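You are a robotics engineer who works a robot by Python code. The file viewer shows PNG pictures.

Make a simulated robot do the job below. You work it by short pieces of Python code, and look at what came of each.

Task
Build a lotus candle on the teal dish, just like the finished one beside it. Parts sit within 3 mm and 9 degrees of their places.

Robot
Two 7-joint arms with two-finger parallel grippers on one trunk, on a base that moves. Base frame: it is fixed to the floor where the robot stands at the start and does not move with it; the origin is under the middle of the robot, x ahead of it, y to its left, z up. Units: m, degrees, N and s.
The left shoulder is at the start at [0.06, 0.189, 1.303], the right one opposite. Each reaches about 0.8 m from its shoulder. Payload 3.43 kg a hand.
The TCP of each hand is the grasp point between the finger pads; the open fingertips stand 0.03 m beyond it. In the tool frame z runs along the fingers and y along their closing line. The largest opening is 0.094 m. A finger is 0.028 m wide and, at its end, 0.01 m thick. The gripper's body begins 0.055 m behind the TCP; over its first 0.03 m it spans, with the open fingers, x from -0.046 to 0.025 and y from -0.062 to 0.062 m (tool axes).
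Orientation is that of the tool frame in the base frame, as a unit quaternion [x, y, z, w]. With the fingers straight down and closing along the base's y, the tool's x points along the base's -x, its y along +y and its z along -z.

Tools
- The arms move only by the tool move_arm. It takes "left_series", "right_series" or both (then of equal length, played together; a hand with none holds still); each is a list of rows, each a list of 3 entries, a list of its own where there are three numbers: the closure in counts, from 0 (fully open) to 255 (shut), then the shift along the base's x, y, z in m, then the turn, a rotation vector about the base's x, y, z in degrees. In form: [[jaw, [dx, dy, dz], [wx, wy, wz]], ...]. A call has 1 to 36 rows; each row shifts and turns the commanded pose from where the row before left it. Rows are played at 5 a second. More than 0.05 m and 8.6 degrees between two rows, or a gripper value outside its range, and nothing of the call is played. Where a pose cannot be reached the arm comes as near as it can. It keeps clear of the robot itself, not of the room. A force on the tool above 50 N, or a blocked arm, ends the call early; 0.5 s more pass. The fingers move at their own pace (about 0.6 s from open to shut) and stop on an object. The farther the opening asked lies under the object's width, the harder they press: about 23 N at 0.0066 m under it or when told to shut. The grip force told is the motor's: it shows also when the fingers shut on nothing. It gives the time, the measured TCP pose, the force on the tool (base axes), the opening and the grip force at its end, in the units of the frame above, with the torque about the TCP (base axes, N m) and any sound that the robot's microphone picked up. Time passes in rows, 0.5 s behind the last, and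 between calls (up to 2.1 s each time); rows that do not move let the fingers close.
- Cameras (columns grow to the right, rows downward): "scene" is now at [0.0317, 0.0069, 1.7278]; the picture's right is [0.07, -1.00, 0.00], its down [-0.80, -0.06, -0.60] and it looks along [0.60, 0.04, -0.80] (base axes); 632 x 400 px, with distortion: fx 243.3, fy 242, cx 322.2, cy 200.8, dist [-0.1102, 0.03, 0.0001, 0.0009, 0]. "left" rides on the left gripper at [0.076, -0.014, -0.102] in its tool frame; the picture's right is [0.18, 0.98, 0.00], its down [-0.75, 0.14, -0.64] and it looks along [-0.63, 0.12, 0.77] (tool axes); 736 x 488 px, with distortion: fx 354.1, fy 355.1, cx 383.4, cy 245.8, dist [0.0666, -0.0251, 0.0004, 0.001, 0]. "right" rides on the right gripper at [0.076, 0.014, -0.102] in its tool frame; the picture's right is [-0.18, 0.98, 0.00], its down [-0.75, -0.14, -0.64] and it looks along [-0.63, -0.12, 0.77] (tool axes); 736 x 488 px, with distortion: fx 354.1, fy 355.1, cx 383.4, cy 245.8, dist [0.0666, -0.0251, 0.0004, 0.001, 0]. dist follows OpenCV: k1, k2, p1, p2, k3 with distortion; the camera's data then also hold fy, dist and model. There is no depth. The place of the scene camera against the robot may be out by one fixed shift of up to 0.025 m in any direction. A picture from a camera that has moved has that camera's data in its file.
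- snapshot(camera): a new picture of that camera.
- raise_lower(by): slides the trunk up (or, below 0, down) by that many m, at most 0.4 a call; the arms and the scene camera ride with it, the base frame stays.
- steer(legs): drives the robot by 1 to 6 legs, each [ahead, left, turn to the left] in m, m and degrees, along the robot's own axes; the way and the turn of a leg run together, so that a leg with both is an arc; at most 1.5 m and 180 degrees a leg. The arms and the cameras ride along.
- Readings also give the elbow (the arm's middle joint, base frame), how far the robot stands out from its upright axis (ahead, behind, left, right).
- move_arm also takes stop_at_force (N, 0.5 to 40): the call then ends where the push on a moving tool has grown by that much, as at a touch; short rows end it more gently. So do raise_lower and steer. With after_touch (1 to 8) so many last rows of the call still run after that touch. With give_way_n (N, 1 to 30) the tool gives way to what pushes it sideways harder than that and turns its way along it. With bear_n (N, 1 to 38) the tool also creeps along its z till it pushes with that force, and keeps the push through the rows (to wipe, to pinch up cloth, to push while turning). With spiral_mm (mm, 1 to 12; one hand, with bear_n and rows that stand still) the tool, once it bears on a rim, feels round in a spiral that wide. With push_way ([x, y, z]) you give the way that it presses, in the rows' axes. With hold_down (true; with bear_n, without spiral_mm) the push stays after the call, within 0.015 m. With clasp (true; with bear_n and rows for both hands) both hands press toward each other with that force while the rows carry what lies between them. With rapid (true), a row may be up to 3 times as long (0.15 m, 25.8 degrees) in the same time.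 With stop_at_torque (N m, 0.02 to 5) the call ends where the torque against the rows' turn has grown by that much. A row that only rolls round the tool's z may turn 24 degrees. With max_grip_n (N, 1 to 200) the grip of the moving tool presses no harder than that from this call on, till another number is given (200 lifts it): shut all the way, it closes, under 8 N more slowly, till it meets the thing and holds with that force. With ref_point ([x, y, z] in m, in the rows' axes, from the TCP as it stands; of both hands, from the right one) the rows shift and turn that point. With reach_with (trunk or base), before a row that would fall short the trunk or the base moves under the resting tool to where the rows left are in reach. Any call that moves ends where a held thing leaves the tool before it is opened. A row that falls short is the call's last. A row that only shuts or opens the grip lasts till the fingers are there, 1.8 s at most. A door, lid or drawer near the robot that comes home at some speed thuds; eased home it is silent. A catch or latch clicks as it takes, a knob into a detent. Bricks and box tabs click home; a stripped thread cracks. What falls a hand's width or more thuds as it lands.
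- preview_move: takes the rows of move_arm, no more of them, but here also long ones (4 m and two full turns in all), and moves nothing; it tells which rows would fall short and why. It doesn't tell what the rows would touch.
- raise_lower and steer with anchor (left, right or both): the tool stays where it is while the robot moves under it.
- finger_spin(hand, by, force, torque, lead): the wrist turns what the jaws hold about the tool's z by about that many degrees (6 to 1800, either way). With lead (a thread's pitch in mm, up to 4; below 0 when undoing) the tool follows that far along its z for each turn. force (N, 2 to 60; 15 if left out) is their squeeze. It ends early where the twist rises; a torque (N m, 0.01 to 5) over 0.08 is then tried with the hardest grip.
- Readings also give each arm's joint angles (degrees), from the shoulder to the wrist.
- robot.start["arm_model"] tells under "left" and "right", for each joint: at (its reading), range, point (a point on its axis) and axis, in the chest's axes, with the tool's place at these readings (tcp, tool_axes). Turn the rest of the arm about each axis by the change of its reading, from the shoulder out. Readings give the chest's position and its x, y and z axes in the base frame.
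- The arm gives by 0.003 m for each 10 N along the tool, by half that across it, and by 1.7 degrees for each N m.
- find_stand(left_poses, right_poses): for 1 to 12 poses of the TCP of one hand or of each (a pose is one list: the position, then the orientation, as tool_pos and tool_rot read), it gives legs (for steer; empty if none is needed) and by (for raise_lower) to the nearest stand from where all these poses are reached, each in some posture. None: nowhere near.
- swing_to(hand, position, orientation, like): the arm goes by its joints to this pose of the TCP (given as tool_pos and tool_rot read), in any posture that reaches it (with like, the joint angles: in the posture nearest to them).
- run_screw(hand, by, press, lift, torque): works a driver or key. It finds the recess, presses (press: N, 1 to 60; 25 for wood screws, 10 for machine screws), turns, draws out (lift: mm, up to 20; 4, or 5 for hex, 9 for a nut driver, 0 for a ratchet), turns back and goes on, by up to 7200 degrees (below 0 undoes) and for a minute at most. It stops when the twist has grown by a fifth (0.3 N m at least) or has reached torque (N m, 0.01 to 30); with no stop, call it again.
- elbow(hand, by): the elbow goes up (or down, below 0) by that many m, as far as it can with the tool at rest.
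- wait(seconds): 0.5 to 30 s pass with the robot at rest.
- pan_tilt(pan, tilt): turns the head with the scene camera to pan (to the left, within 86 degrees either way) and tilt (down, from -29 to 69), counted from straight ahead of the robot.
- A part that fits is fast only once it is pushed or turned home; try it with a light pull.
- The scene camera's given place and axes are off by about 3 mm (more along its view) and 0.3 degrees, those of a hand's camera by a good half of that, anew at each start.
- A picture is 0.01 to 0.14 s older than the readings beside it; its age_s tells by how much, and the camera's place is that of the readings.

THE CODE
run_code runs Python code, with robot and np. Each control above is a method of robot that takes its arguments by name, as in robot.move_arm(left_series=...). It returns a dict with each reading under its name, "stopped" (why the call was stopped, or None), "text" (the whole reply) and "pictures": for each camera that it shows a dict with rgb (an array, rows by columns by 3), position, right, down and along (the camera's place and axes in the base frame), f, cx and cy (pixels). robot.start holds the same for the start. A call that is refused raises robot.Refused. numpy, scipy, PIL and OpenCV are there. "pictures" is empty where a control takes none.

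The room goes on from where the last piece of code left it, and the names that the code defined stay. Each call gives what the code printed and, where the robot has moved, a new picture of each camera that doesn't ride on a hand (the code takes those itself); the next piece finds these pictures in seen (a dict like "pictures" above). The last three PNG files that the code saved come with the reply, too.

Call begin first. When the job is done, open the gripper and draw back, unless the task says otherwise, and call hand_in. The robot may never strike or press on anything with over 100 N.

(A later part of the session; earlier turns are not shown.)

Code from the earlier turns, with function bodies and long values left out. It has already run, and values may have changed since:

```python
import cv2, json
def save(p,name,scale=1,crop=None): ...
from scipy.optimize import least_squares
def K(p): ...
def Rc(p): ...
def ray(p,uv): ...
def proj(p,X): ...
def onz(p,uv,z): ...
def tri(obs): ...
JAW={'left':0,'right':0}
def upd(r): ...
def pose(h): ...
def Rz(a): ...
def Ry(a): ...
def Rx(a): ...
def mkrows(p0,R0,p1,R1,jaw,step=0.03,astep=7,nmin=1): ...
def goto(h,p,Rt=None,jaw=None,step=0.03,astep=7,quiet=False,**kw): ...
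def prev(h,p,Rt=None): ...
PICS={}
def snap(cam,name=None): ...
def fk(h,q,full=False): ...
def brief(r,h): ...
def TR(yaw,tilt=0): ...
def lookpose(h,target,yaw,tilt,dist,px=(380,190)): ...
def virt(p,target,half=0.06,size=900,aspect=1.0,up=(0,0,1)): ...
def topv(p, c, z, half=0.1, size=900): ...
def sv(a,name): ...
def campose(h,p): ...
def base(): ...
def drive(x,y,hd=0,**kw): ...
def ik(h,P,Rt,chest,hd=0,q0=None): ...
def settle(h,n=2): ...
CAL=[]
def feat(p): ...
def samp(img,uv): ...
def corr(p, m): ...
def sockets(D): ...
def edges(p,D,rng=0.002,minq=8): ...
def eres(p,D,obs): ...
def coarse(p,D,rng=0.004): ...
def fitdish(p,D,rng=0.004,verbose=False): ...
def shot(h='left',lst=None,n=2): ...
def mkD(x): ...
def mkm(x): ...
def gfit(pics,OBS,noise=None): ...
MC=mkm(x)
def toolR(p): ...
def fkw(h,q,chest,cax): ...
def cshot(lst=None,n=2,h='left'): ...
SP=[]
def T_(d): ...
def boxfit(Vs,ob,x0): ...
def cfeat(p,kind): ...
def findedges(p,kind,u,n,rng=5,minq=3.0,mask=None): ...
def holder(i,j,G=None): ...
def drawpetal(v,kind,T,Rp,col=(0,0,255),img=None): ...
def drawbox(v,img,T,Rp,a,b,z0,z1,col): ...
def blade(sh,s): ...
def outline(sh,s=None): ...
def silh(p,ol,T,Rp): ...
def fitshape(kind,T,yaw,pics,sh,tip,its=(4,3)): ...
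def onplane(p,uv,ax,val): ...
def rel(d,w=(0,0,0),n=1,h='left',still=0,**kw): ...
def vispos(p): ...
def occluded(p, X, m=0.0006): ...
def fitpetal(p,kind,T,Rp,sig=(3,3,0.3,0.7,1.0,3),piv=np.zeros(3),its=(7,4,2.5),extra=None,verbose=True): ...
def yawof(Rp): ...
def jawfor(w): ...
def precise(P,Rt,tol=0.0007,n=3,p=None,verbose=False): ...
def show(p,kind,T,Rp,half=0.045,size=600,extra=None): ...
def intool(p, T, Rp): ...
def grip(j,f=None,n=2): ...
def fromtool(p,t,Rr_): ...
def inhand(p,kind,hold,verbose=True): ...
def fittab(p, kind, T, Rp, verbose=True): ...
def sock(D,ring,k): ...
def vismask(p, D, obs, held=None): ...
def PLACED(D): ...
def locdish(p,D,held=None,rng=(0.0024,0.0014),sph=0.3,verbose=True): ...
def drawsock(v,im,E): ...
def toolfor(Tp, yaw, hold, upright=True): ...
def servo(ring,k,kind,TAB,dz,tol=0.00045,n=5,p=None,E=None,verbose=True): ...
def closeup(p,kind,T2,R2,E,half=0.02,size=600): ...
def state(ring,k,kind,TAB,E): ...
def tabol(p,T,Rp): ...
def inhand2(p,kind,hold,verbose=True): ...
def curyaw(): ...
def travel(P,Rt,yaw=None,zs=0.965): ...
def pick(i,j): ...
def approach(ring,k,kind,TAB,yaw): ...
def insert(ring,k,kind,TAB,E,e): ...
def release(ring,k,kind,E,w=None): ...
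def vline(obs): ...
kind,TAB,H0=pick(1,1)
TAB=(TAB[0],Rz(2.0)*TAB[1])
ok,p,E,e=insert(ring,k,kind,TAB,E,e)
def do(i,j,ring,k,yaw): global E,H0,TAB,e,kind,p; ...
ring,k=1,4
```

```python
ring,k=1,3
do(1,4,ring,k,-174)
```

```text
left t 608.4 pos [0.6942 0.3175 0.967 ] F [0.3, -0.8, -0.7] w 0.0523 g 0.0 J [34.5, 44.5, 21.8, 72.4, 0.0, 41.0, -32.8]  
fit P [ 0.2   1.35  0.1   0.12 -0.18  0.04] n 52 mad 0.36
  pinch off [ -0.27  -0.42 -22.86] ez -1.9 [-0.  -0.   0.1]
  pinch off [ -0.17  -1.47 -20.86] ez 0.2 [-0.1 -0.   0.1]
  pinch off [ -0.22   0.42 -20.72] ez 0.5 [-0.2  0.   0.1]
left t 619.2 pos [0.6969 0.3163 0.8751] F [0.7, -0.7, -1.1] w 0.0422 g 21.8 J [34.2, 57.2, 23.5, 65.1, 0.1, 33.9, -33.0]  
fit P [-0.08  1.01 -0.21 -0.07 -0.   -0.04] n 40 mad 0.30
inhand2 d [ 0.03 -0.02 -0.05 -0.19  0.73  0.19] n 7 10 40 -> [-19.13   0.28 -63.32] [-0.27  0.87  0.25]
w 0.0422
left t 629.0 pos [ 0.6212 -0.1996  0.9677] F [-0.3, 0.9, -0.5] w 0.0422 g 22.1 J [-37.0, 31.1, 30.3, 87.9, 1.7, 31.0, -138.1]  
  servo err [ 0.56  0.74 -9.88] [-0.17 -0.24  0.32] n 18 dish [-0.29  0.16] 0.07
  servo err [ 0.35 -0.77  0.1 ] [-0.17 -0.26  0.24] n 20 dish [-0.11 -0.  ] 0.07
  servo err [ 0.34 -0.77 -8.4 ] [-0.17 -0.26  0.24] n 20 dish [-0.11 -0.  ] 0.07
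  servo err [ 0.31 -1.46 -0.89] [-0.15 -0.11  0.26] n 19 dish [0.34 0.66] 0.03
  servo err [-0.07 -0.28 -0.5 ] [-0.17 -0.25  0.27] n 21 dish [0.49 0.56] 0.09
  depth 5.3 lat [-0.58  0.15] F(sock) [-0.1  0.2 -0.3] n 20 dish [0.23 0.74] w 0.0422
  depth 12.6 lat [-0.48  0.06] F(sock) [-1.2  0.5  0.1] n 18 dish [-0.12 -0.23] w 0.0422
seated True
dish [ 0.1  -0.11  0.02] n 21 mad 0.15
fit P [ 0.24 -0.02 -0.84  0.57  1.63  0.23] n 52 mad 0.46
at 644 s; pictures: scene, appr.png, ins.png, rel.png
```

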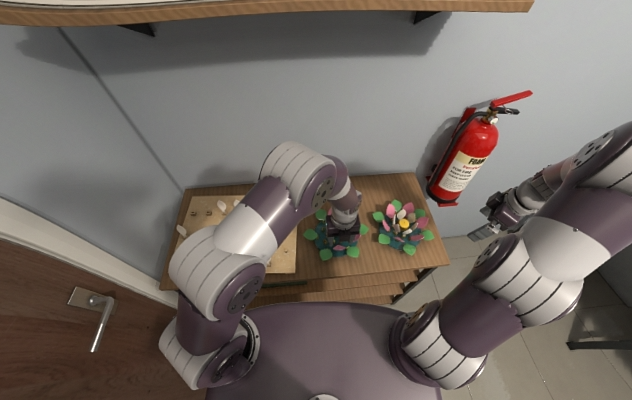

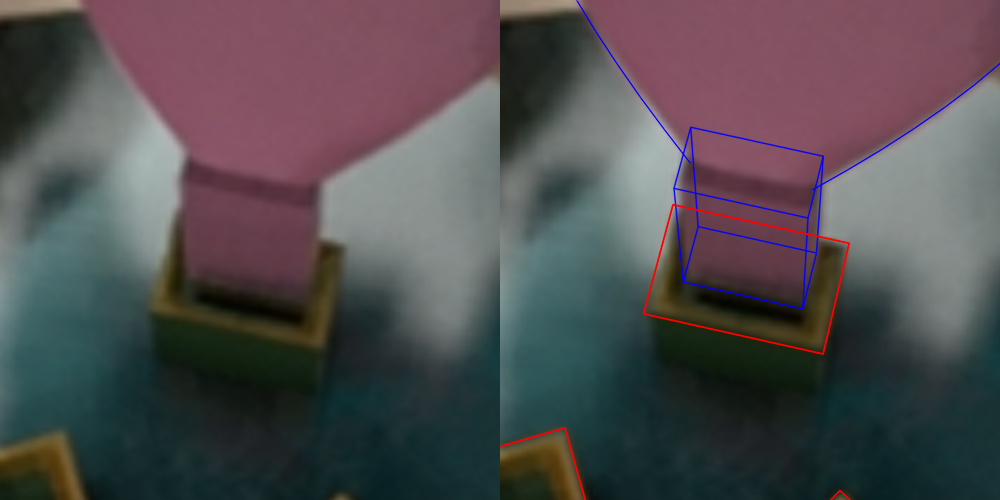

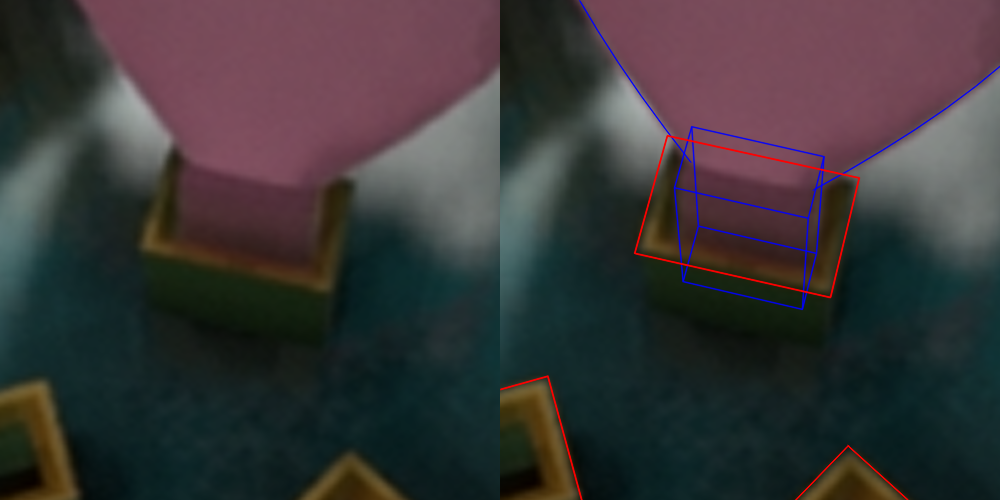

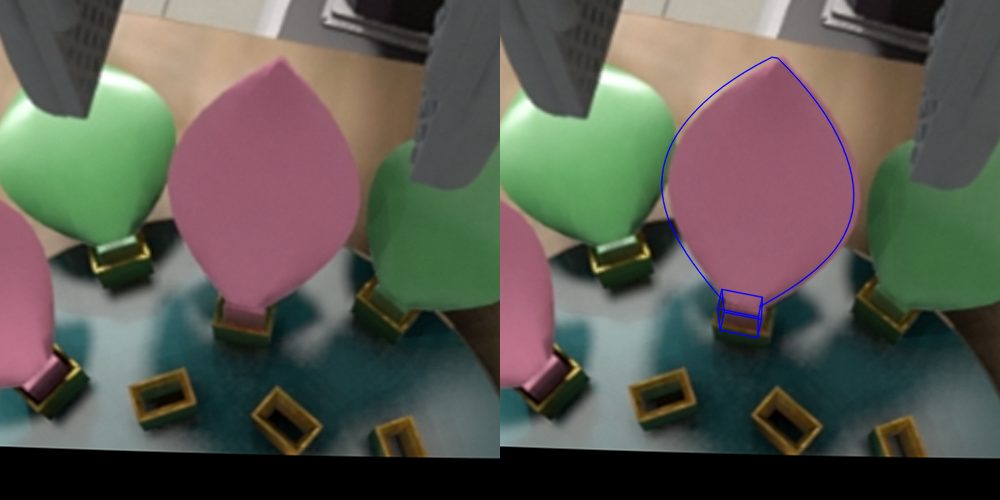

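```python
ring,k=1,2
do(0,3,ring,k,126)
```

```text
left t 650.2 pos [0.5896 0.2462 0.9663] F [0.1, 0.1, 0.1] w 0.0526 g 0.1 J [34.5, 22.5, 35.6, 99.4, -0.8, 22.3, -32.0]  
fit P [-0.19 -0.01  0.01  0.14 -0.34  0.  ] n 52 mad 0.37
  pinch off [  0.38  -0.87 -22.73] ez -1.5 [-0.1  0.1 -0.2]
  pinch off [  1.62  -0.74 -21.8 ] ez -0.6 [-0.1  0.2 -0.1]
  pinch off [ -0.08   0.41 -21.37] ez -0.4 [-0.1 -0.  -0.1]
left t 661.0 pos [0.59   0.2467 0.8749] F [0.7, -1.9, 1.8] w 0.0422 g 21.8 J [34.6, 37.1, 39.8, 90.5, -0.2, 12.6, -32.9]  
fit P [-0.2  -0.07 -0.62 -0.07 -0.   -0.17] n 39 mad 0.58
inhand2 d [-0.02 -0.01 -0.08  0.08  0.21  0.92] n 7 10 39 -> [-19.26   0.25 -62.77] [-0.09  0.16  0.64]
w 0.0422
left t 668.9 pos [ 0.6444 -0.1357  0.9657] F [-0.5, 0.1, -0.7] w 0.0422 g 21.6 J [-27.9, 28.9, 32.1, 90.6, -0.4, 28.7, 153.9]  
  servo err [-2.44  0.16 -7.7 ] [-0.02  0.11  0.22] n 20 dish [0.24 0.37] 0.06
  servo err [-1.   -0.11 -1.18] [0.01 0.11 0.11] n 18 dish [0.19 0.29] -0.03
  servo err [-1.   -0.11 -9.68] [0.01 0.11 0.1 ] n 18 dish [0.18 0.29] -0.04
  servo err [-0.99  0.6   0.02] [0.02 0.09 0.15] n 23 dish [0.22 0.45] -0.05
  servo err [0.19 0.41 1.34] [0.02 0.13 0.07] n 18 dish [0.31 0.21] -0.13
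  servo err [-0.58  0.23 -0.11] [-0.04  0.12  0.14] n 21 dish [0.25 0.38] -0.03
  servo err [ 0.07  0.33 -2.01] [0.   0.06 0.23] n 19 dish [0.73 0.96] 0.02
  servo err [ 0.6  -1.04  0.63] [-0.05  0.08  0.16] n 19 dish [-0.29  0.8 ] -0.03
  depth 5.6 lat [-0.71 -0.32] F(sock) [-0.4  0.9 -0.3] n 20 dish [-0.06  0.23] w 0.0422
  depth 12.7 lat [-0.38  0.2 ] F(sock) [-0.4  0.   1.8] n 20 dish [ 0.43 -0.4 ] w 0.0422
seated True
dish [-0.    0.53  0.27] n 21 mad 0.16
fit P [ 0.06 -0.06  0.49  0.62 -1.07  0.35] n 52 mad 0.23
at 686 s; pictures: scene, appr.png, ins.png, rel.png
```

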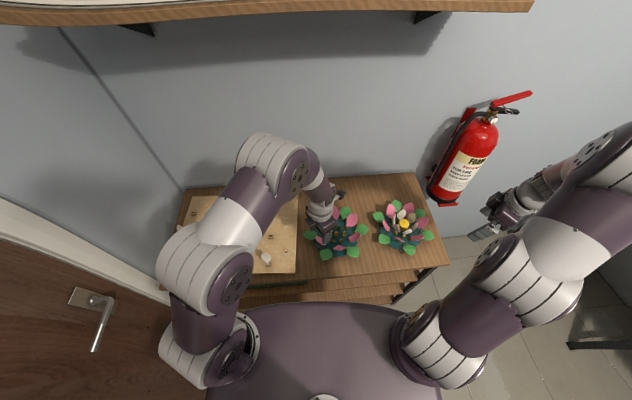

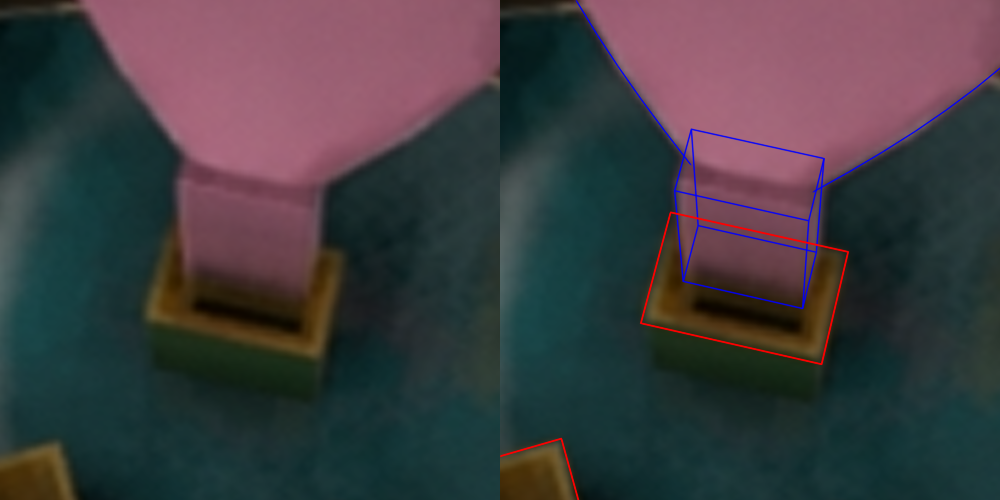

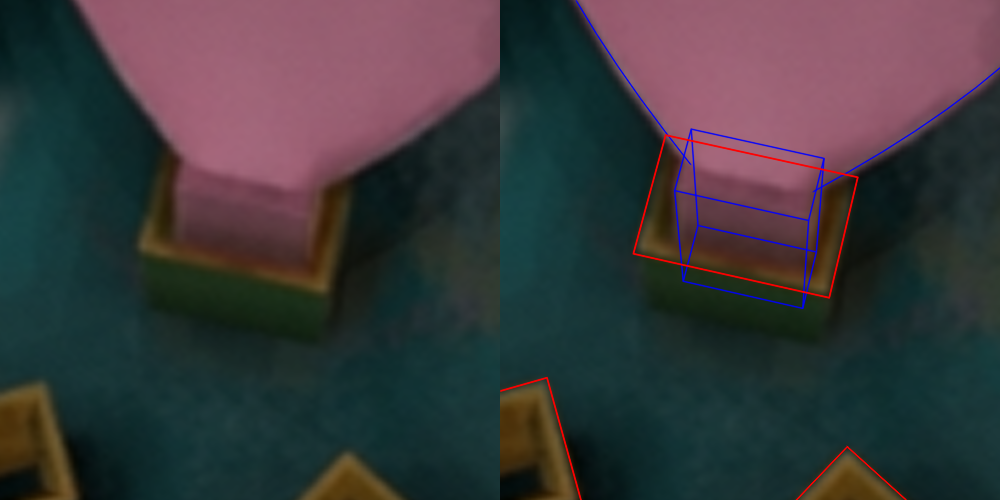

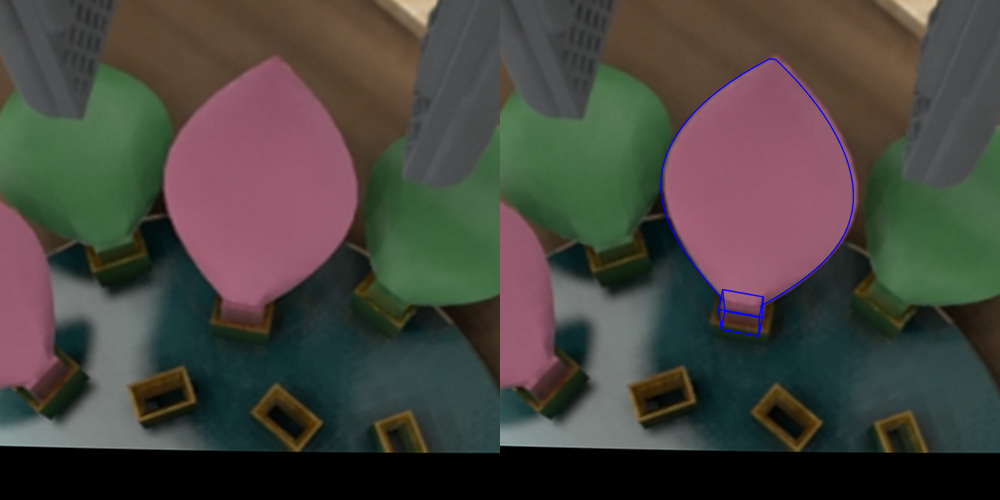

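```python
ring,k=1,1
do(2,1,ring,k,66)
```

```text
left t 691.2 pos [0.8105 0.1185 0.9662] F [-0.3, 0.0, 0.0] w 0.0524 g 0.0 J [7.9, 53.0, 17.6, 60.2, -0.3, 49.5, -6.0]  
fit P [ 0.51 -0.15  0.15  0.08 -0.2   0.07] n 52 mad 0.58
  pinch off [  0.53   0.59 -21.34] ez -0.5 [ 0.  -0.4 -0.2]
  pinch off [  0.5    0.09 -20.48] ez 0.4 [ 0.1 -0.5 -0.3]
left t 702.2 pos [0.8093 0.1188 0.8741] F [0.2, 1.5, 2.3] w 0.0424 g 22.0 J [8.1, 64.9, 19.0, 54.0, -0.5, 42.1, -6.0]  
fit P [ 0.6  -0.23 -0.43 -0.1   0.   -0.11] n 39 mad 0.40
inhand2 d [ 0.04  0.01 -0.03 -0.36  0.93  0.16] n 7 10 37 -> [-19.28   0.02 -62.32] [-0.83  0.92 -0.05]
w 0.0424
left t 708.4 pos [ 0.7199 -0.1326  0.9681] F [-0.1, 0.5, -0.4] w 0.0424 g 21.4 J [-23.5, 39.7, 26.1, 75.2, -1.3, 39.3, 90.8]  
  servo err [ 0.43 -2.32 -7.28] [0.11 0.12 0.21] n 19 dish [-0.16  0.44] 0.11
  servo err [-0.33 -0.95  0.11] [0.02 0.13 0.25] n 17 dish [0.73 0.79] 0.07
  servo err [-0.33 -0.95 -8.39] [0.02 0.13 0.24] n 17 dish [0.73 0.79] 0.07
  servo err [-0.41  0.63 -0.65] [0.12 0.19 0.27] n 16 dish [0.79 0.13] 0.11
  servo err [-0.38  0.62 -0.65] [0.12 0.19 0.27] n 16 dish [0.82 0.12] 0.11
  servo err [-0.33 -0.38 -0.02] [0.04 0.06 0.24] n 14 dish [0.19 0.29] 0.11
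  servo err [ 0.68 -0.49 -0.21] [0.02 0.12 0.23] n 16 dish [ 0.85 -0.38] -0.0
  servo err [-0.24 -0.65 -1.06] [0.02 0.12 0.22] n 16 dish [0.55 0.4 ] 0.1
  depth 6.7 lat [ 0.22 -0.38] F(sock) [0.5 0.9 0. ] n 18 dish [-0.02  0.49] w 0.0424
  depth 12.1 lat [ 0.56 -0.37] F(sock) [-0.2  0.4  0.6] n 18 dish [-0.11 -0.1 ] w 0.0424
seated True
dish [0.53 0.34 0.06] n 19 mad 0.19
fit P [ 0.09  0.06  0.84  0.88 -1.52  0.41] n 52 mad 0.26
at 727 s; pictures: scene, appr.png, ins.png, rel.png
```

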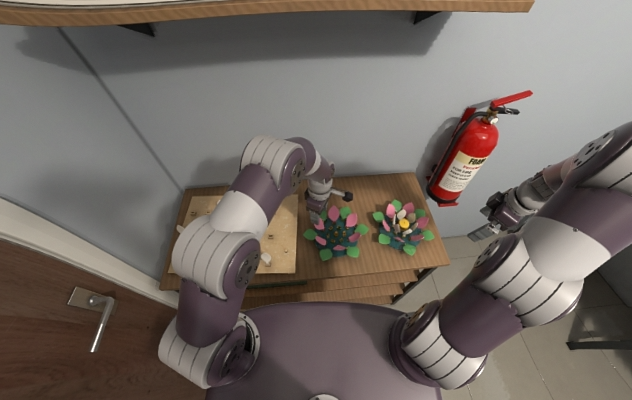

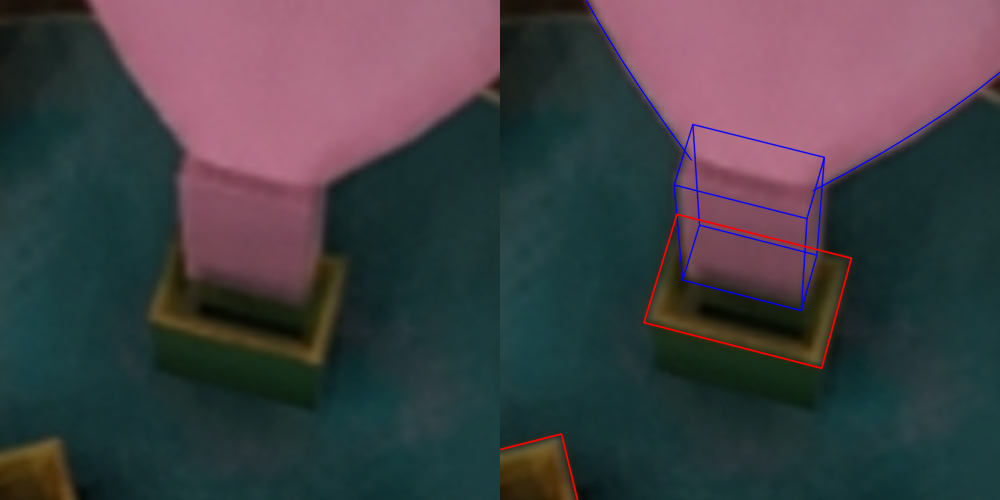

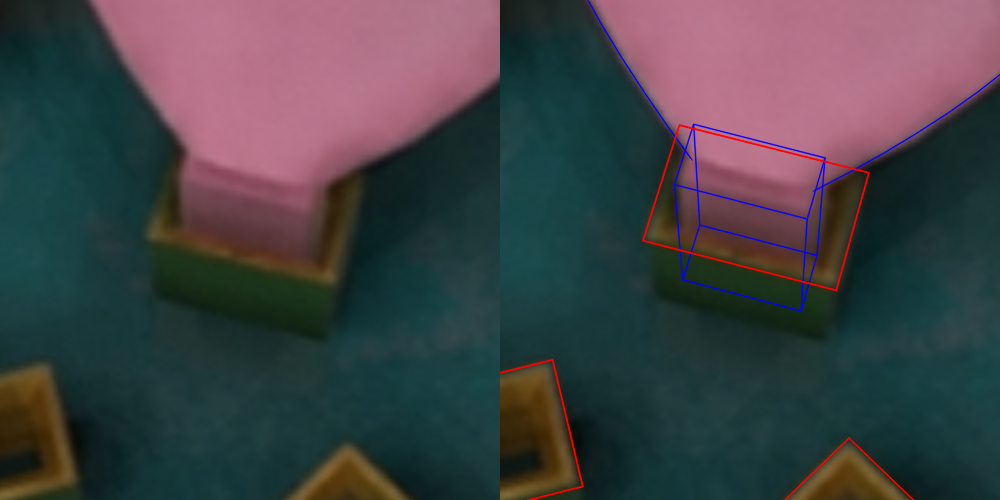

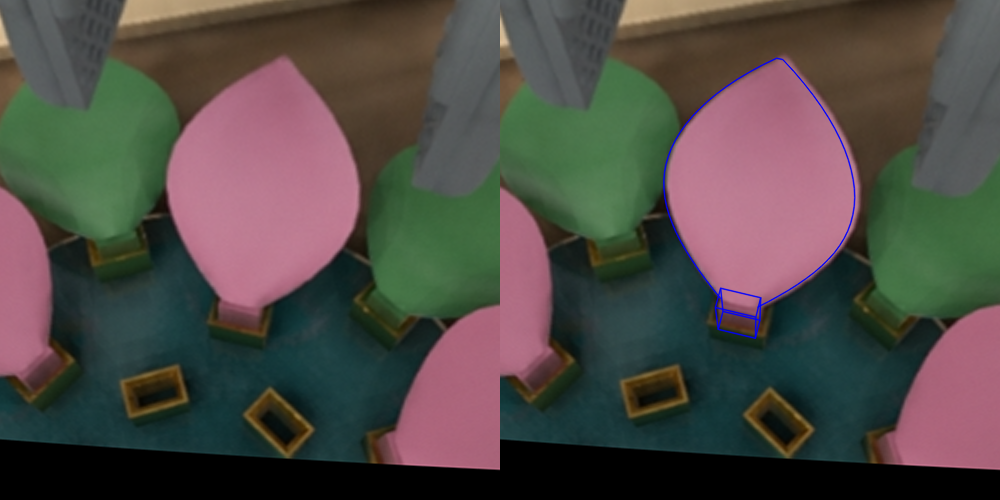

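```python
JAW['left']=0
CP=[];KP=[];MP=[]
def views(lst,tgt,specs,zmin=0.935):
    for yaw,tilt,dist in specs:
        P,Rt=lookpose('left',tgt,yaw,tilt,dist,(375,190)); P[2]=max(P[2],zmin)
        travel(P,Rt,yaw,zs=max(0.96,P[2])); goto('left',P,Rt,quiet=True); p=cshot(lst); p['tgt']=tgt
views(CP,[0.846,0.058,0.825],[(60,15,0.23),(-50,10,0.23),(20,15,0.24)])
views(KP,[0.618,0.317,0.825],[(30,10,0.23),(90,15,0.24),(-30,0,0.23)])
sv(np.vstack([np.hstack([virt(p,p['tgt'],0.03,500)['rgb'] for p in l]) for l in (CP,KP)]),'a.png')
```

```text
left t 729.7 pos [ 0.8152 -0.0001  0.9594] F [-0.1, 0.2, -0.2] w 0.0935 g 0.1 J [-10.5, 49.1, 22.6, 64.1, -21.5, 40.8, 86.7]  
left t 735.4 pos [0.8073 0.0987 0.961 ] F [-0.3, 0.2, 0.2] w 0.0935 g 0.1 J [9.4, 48.7, 20.6, 67.3, 14.0, 39.5, -69.3]  
left t 739.6 pos [0.7765 0.0294 0.9595] F [0.1, -0.1, 0.3] w 0.0935 g 0.1 J [-4.9, 36.4, 29.9, 81.0, -19.4, 20.2, 42.7]  
left t 745.3 pos [0.5679 0.2863 0.9624] F [0.6, 0.2, -0.5] w 0.0935 g 0.1 J [43.2, 19.2, 39.6, 103.2, 17.3, 8.4, -29.9]  
left t 749.4 pos [0.6215 0.2462 0.9588] F [0.6, -0.2, -0.2] w 0.0935 g 0.0 J [24.2, 9.9, 63.0, 78.0, -33.3, 26.5, 95.9]  
left t 755.0 pos [0.5799 0.3382 0.9589] F [-0.4, 0.0, 0.7] w 0.0935 g 0.1 J [46.2, 31.1, 32.4, 87.3, 0.3, 29.2, -76.0]
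at 756 s; pictures: scene, a.png
```

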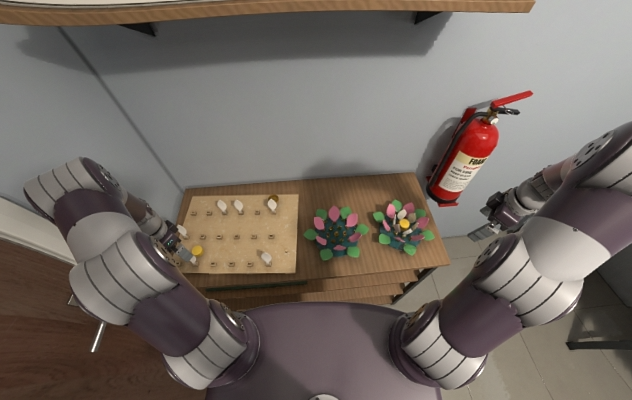

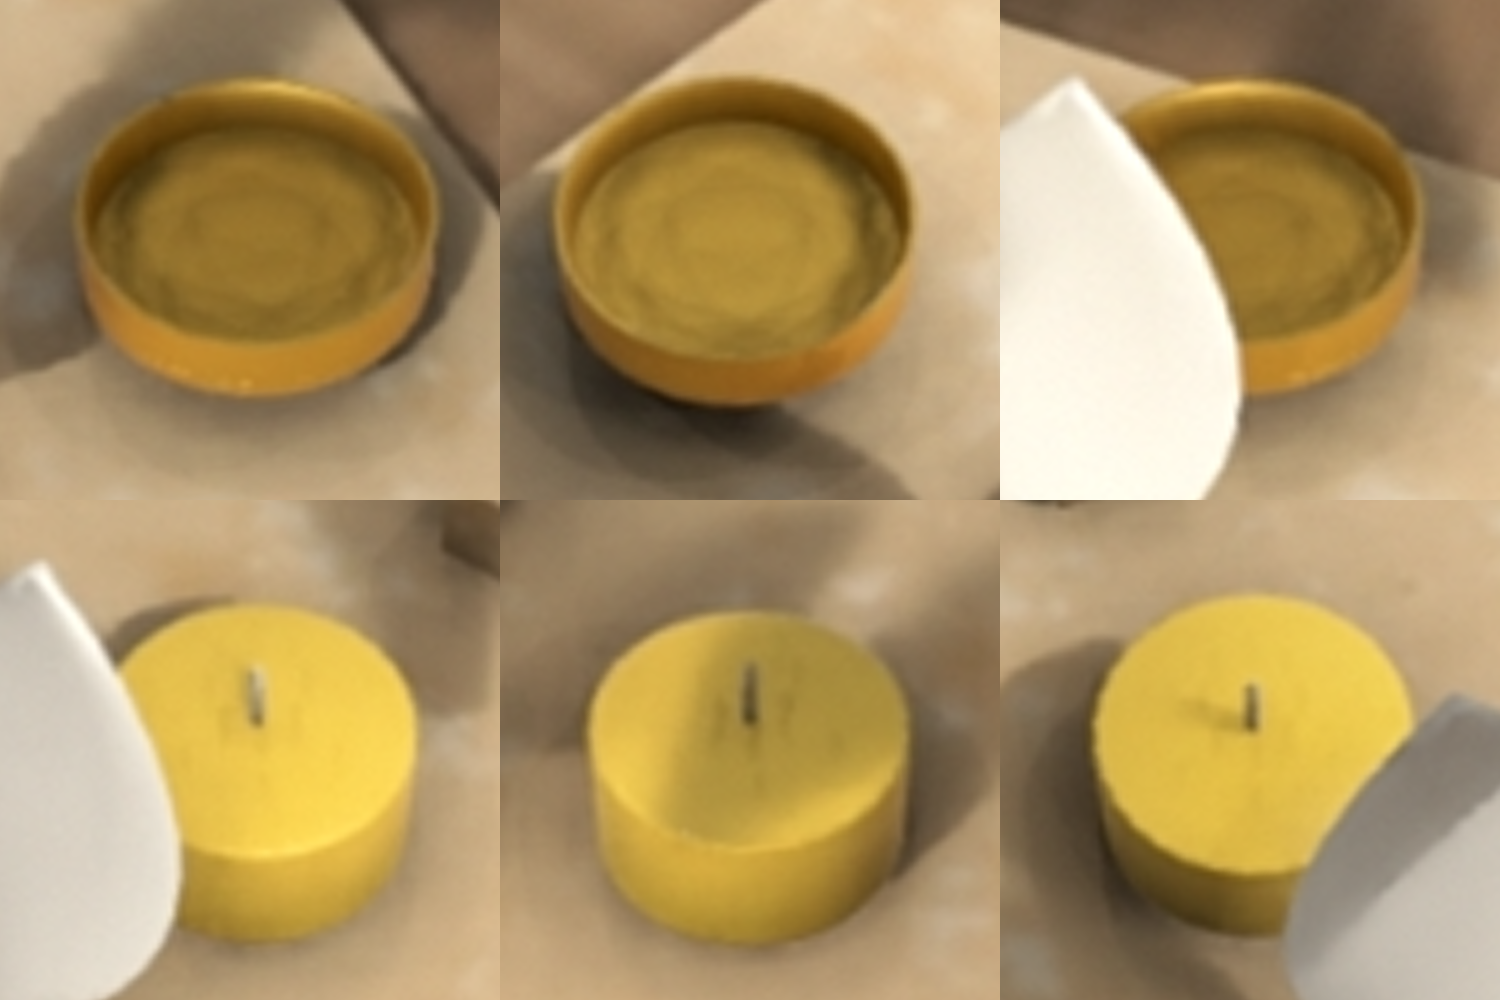

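```python
def circfit(Vs,top,bot,x0):
    def f(x):
        return np.array([np.linalg.norm(onz(Vs[k],(u,v),x[2])[:2]-x[:2])-x[3] for k,u,v in top]+[np.linalg.norm(onz(Vs[k],(u,v),x[4])[:2]-x[:2])-x[3] for k,u,v in bot])*1000
    s=least_squares(f,x0,x_scale=1e-3); print(s.x,s.fun.round(2)); return s.x
VC=[virt(p,p['tgt'],0.03,500) for p in CP]; VK=[virt(p,p['tgt'],0.03,500) for p in KP]
cup=circfit(VC,[(0,75,212),(0,440,208),(0,255,77),(0,255,343),(1,54,212),(1,417,210),(1,237,73),(1,237,362),(2,425,205),(2,250,79),(2,262,340)],[(0,250,397),(1,235,405),(2,262,393)],[0.846,0.058,0.83,0.021,0.82])
can=circfit(VK,[(0,418,232),(0,257,105),(0,257,358),(1,88,230),(1,409,228),(1,250,111),(1,250,349),(2,93,235),(2,252,94),(2,252,374)],[(0,257,442),(1,250,444),(2,250,436)],[0.618,0.317,0.828,0.019,0.81])
print('cup floor',[onz(VC[k],uv,z)[:2]-cup[:2] for k,uv in [(0,(255,128))] for z in (0.822,0.820)])
HC=[corr(CAL[k],MC) for k in (13,14,15)]
VH=[virt(p_,[0.6887,-0.1925,0.832],0.022,500) for p_ in HC]
MM=[corr(CAL[11],MC),PICS['m2'],PICS['m3']]
VM=[virt(p_,[0.707,-0.44,0.86],0.04,500) for p_ in MM]
sv(np.vstack([np.hstack([v['rgb'] for v in VH]),np.hstack([v['rgb'] for v in VM])]),'a.png')
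```

```text
[0.8473 0.0587 0.8319 0.0213 0.8224] [ 0.17  0.21  0.01 -0.22  0.19 -0.15  0.51  0.16 -0.51 -0.42  0.1   0.14 -0.32  0.13]
[0.618  0.3164 0.8301 0.019  0.8124] [ 0.41 -0.06 -0.21 -0.04 -0.09  0.13  0.02 -0.01 -0.25  0.11 -0.1   0.06  0.03]
cup floor [array([0.0089, 0.0203]), array([0.0097, 0.0221])]
at 756 s; pictures: a.png
```

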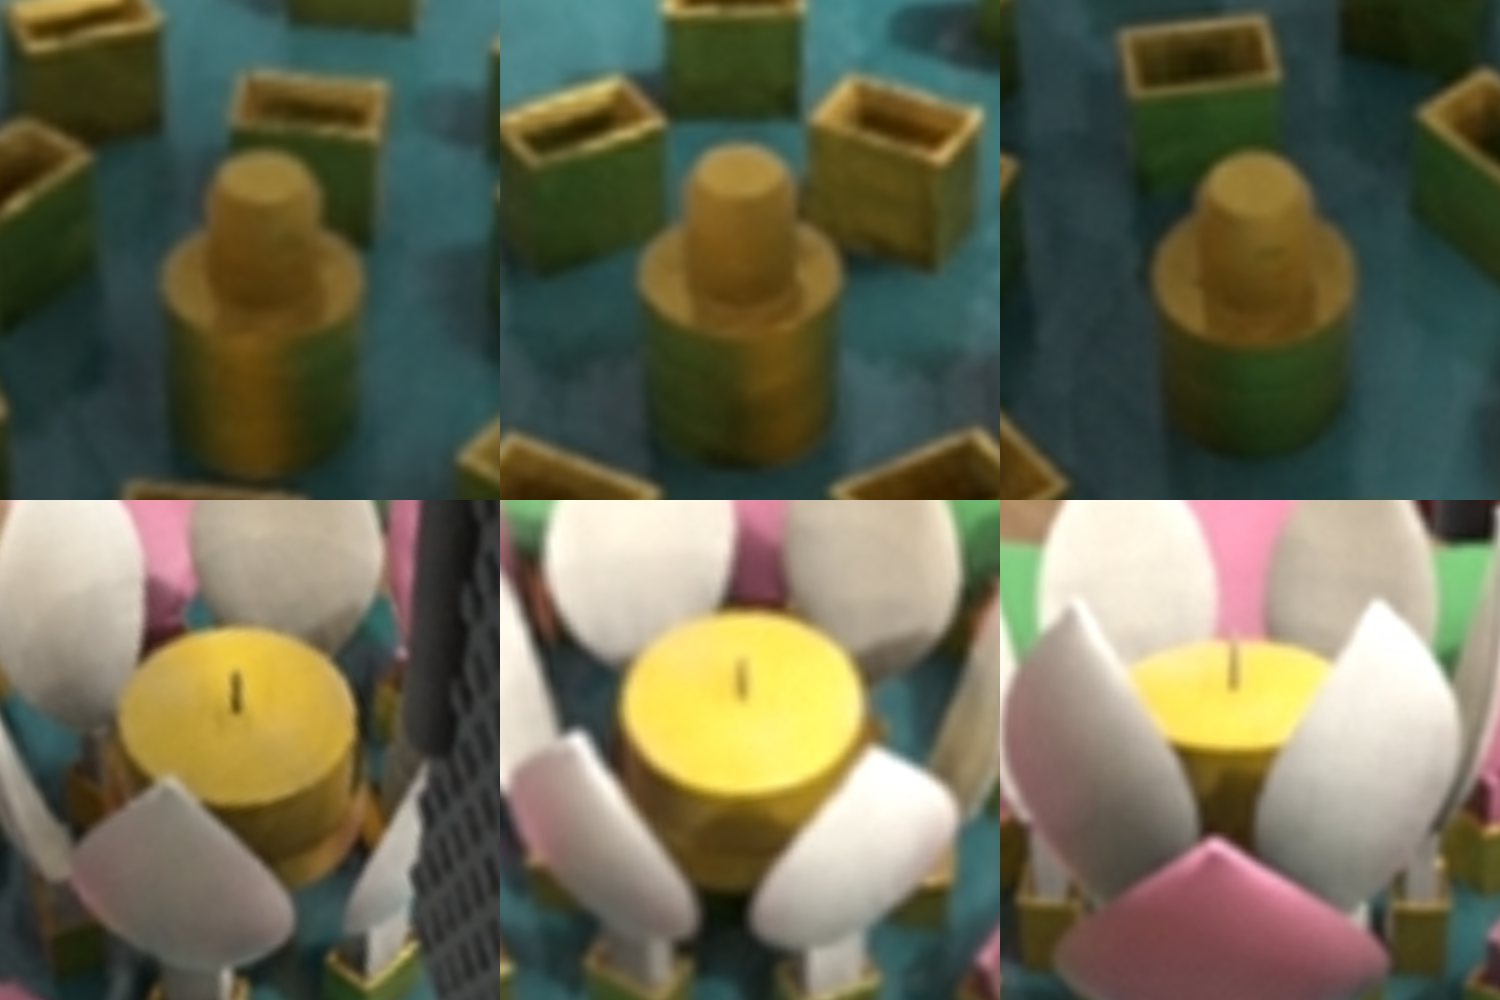

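```python
hub=circfit(VH,[(0,161,283),(0,365,283),(0,263,337),(1,137,275),(1,344,275),(1,240,335),(2,152,270),(2,358,270),(2,255,347)],[(0,263,480),(1,240,468),(2,255,458)],[0.6887,-0.1925,0.832,0.009,0.815])
print('peg top',tri([(VH[0],np.array([265,176.])),(VH[1],np.array([241,170.])),(VH[2],np.array([254,182.]))]))
print('model candle top',tri([(VM[0],np.array([237,212.])),(VM[1],np.array([242,198.])),(VM[2],np.array([234,189.]))]))
print('model white tip',tri([(VM[1],np.array([78,232.])),(VM[2],np.array([76,98.]))]),tri([(VM[1],np.array([372,246.])),(VM[2],np.array([376,98.]))]))
v=virt(PICS['side3'],[0.847,0.058,0.82],0.03,700); im=v['rgb'].copy()
def drawcirc(v,im,c,r,col=(0,0,255),Rp=None):
    a=np.linspace(0,2*np.pi,60); P=np.c_[r*np.cos(a),r*np.sin(a),0*a]
    if Rp is not None: P=Rp.apply(P)
    cv2.polylines(im,[np.round(proj(v,np.asarray(c)+P)*8).astype(np.int32)],True,col,1,cv2.LINE_AA,3)
for z,r_ in [(0.8319,0.0213),(0.8224,0.0213),(0.8116,0.009)]: drawcirc(v,im,[0.8473,0.0587,z],r_)
sv(np.hstack([v['rgb'],im]),'a.png')
vs=[virt(SP[k],[0.616,-0.009,0.815],0.015,450) for k in (0,7,8)]
sv(np.hstack([v['rgb'] for v in vs]),'b.png')
```

```text
[ 0.6894 -0.1932  0.8289  0.0092  0.813 ] [-0.7   0.74  0.19  0.63 -0.52 -0.06  0.46 -0.45 -0.13  0.87 -0.56 -0.45]
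peg top (array([ 0.6894, -0.1932,  0.8398]), [array([-10.2,  -4. ]), array([6.4, 1.4]), array([6. , 2.9])])
model candle top (array([ 0.7085, -0.4386,  0.8703]), [array([-0.6, -6.1]), array([-4.5,  5.3]), array([3.4, 0.6])])
model white tip (array([ 0.6879, -0.406 ,  0.9004]), [array([-4.6, -0.2]), array([4.7, 0.2])]) (array([ 0.67  , -0.4427,  0.9008]), [array([-4.2, -0.6]), array([4.3, 0.3])])
at 756 s; pictures: a.png, b.png
```

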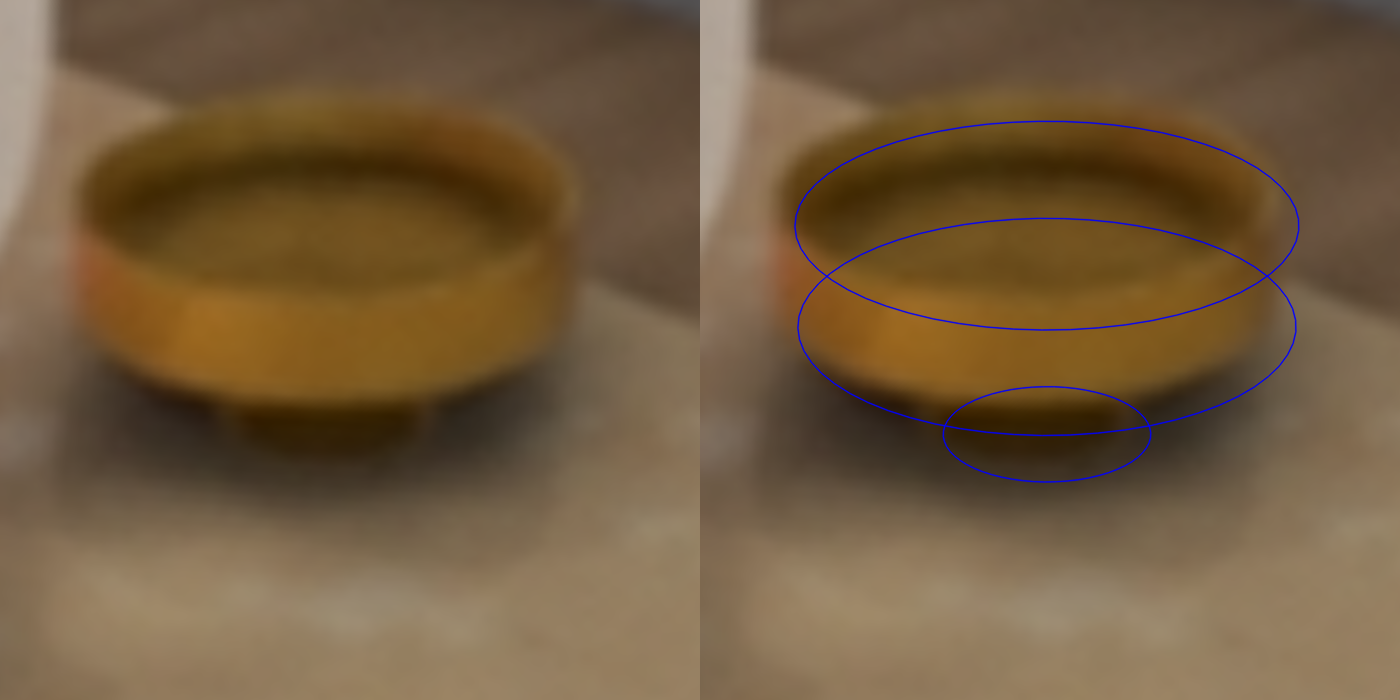

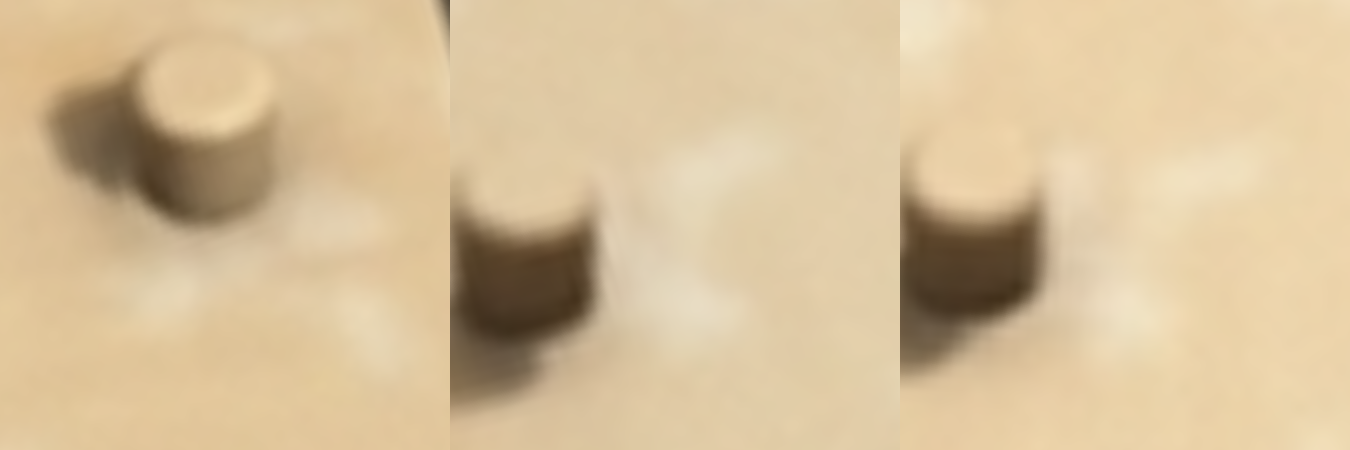

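```python
travel([0.62,0.1,0.97],TR(-40),-40,zs=0.97)
views(MP,[0.708,-0.439,0.85],[(-50,15,0.26),(-90,22,0.26),(-15,25,0.26),(-42,38,0.28)],zmin=0.945)
VM=[virt(p_,[0.708,-0.439,0.855],0.055,750) for p_ in MP]
sv(np.hstack([v['rgb'] for v in VM[:2]]),'a.png'); sv(np.hstack([v['rgb'] for v in VM[2:]]),'b.png')
```

```text
left t 759.5 pos [0.6211 0.0977 0.9702] F [-0.1, -0.5, 0.9] w 0.0935 g 0.0 J [8.7, 17.7, 38.8, 103.5, -0.4, 20.1, -47.9]  
left t 763.4 pos [ 0.6491 -0.3771  0.9596] F [0.0, -0.4, -0.3] w 0.0935 g 0.1 J [-50.3, 49.9, 21.4, 64.6, -0.2, 28.8, 0.7]  
left t 767.1 pos [ 0.7045 -0.3392  0.9569] F [1.0, -0.1, 0.0] w 0.0935 g 0.0 J [-37.3, 52.3, 24.7, 56.1, 29.9, 36.8, -75.2]  
left t 771.4 pos [ 0.6089 -0.4176  0.9591] F [0.4, -0.9, 1.4] w 0.0935 g 0.1 J [-62.8, 48.7, 28.6, 57.8, -36.0, 32.9, 77.0]  
left t 774.8 pos [ 0.5995 -0.3515  0.9598] F [0.3, 0.1, -0.5] w 0.0935 g 0.1 J [-56.3, 11.4, 84.0, 47.7, -92.8, 8.9, 104.7]
at 776 s; pictures: scene, a.png, b.png
```

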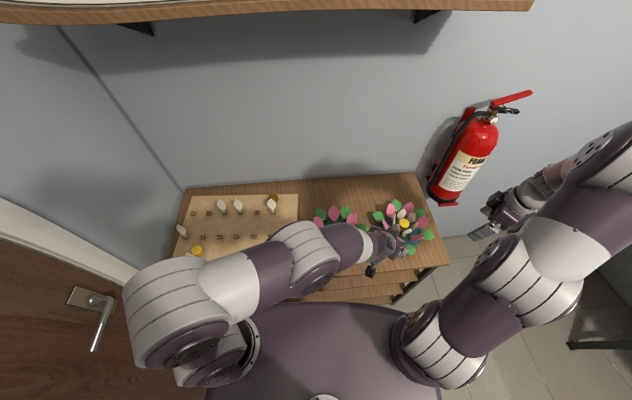

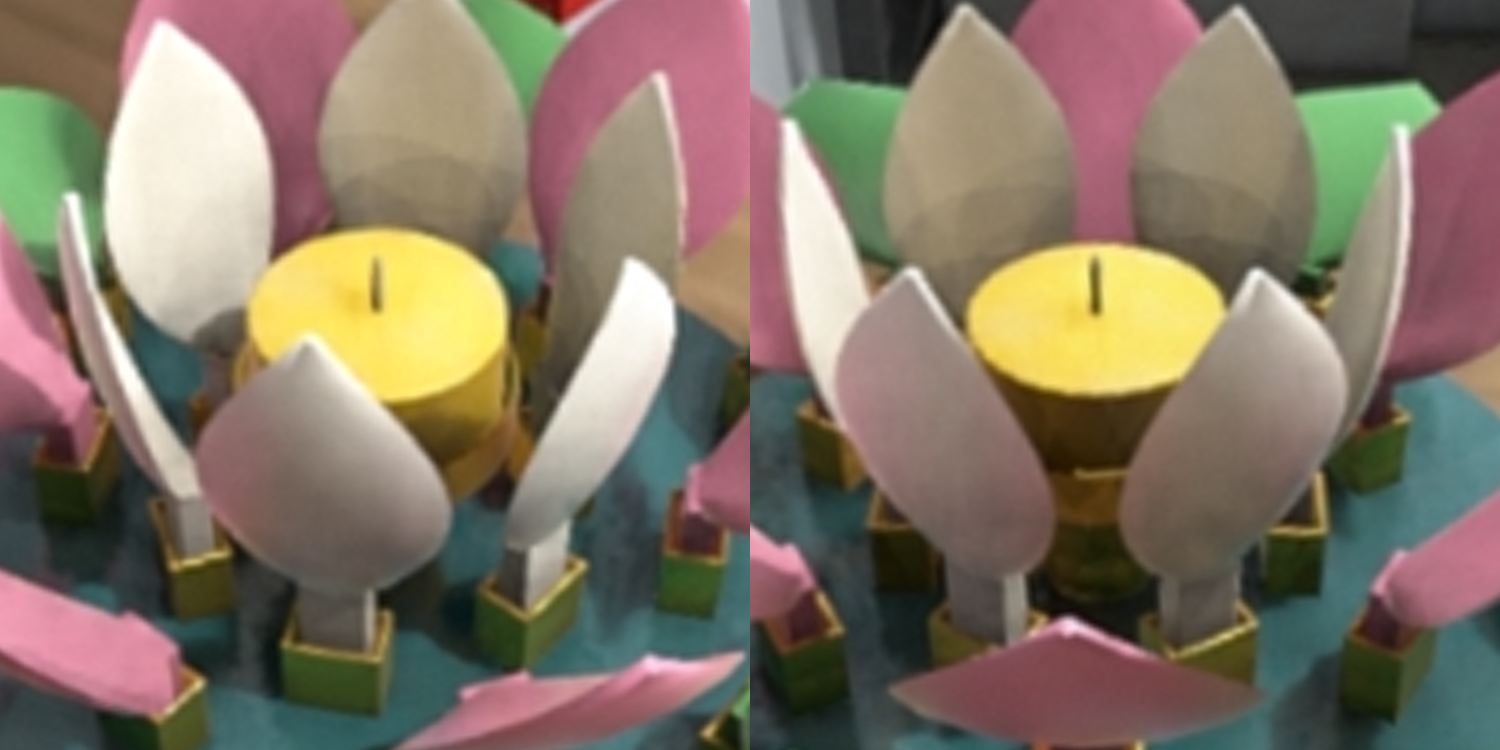

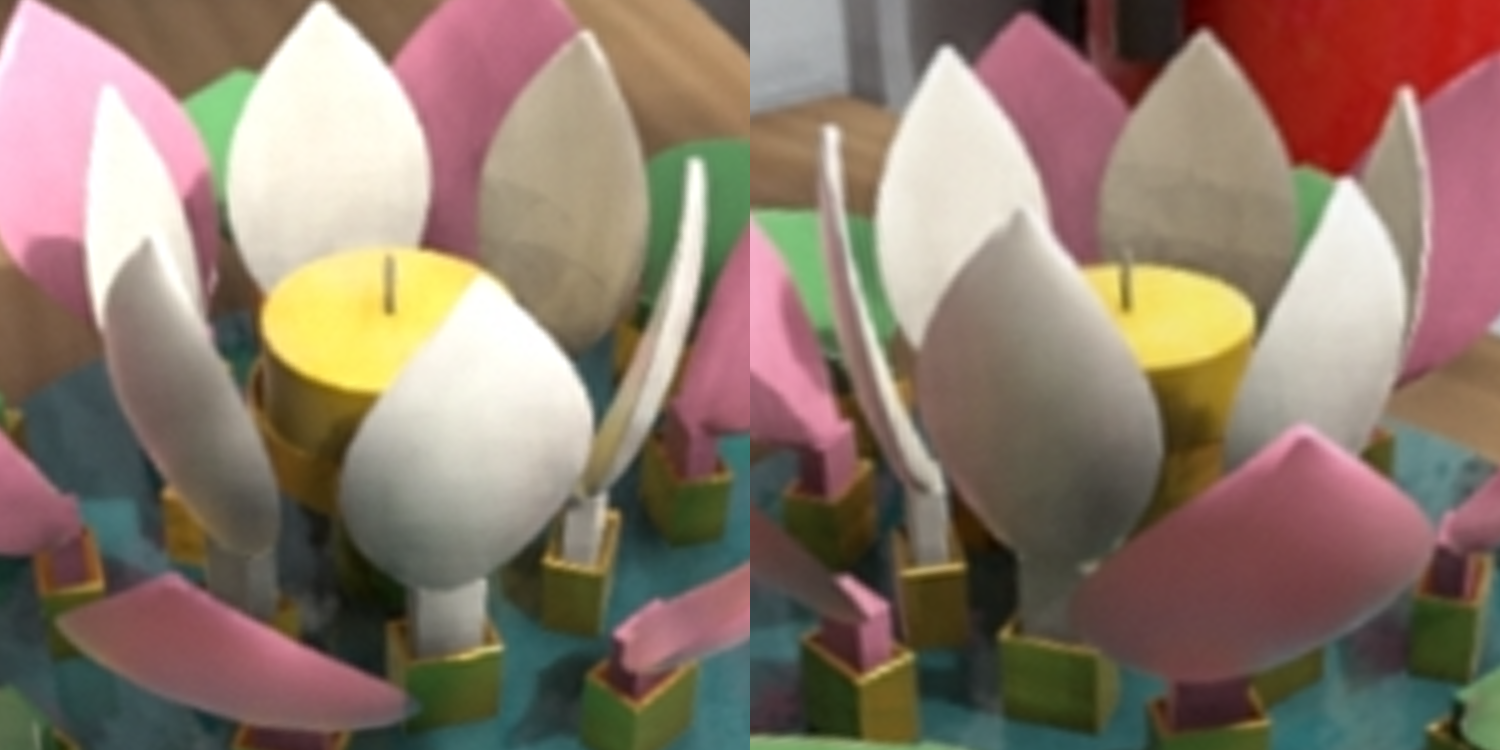

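```python
A=lambda *a:np.array(a,float)
X,r_=tri([(VM[0],A(377,311)),(VM[1],A(345,313)),(VM[2],A(390,313)),(VM[3],A(376,310))]); print('candle top',X,r_)
print('white tip',tri([(VM[0],A(311,334)),(VM[1],A(506,268)),(VM[2],A(149,236)),(VM[3],A(270,207))]))
print('white tip',tri([(VM[0],A(161,20)),(VM[1],A(215,5)),(VM[2],A(108,85)),(VM[3],A(196,45))]))
def near_z(v,uv,c,r):
    zs=np.linspace(0.80,0.88,801); d=[np.linalg.norm(onz(v,uv,z)[:2]-c[:2])-r if (onz(v,uv,z)[:2]-c[:2])@(v['position'][:2]-c[:2])>0 else -1 for z in zs]
    return zs[np.argmin(np.abs(d))]
print('cup rim',near_z(VM[1],(345,473),X,0.0208),'cup lower edge',near_z(VM[1],(340,526),X,0.0213),'hub foot',near_z(VM[1],(342,600),X,0.009))
print('socket top',tri([(VM[0],A(378,660)),(VM[3],A(352,652))]))
```

```text
candle top [ 0.7121 -0.4425  0.8629] [array([-5. , -1.4]), array([3.7, 2. ]), array([ 3.3, -1.1]), array([0.4, 0.4])]
white tip (array([ 0.6887, -0.4084,  0.8941]), [array([-8.1,  3.8]), array([5.5, 8.2]), array([ 7.8, -6.4]), array([ 2.7, -4.3])])
white tip (array([ 0.7185, -0.4132,  0.9128]), [array([-1.8, 63.4]), array([47.1, 99.4]), array([ 58. , -97.3]), array([-26.6, -46.8])])
cup rim 0.8504 cup lower edge 0.8408 hub foot 0.8139000000000001
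socket top (array([ 0.686 , -0.4182,  0.8265]), [array([-0.1,  0. ]), array([ 0.1, -0. ])])
at 776 s; pictures: none, as the robot has not moved
```

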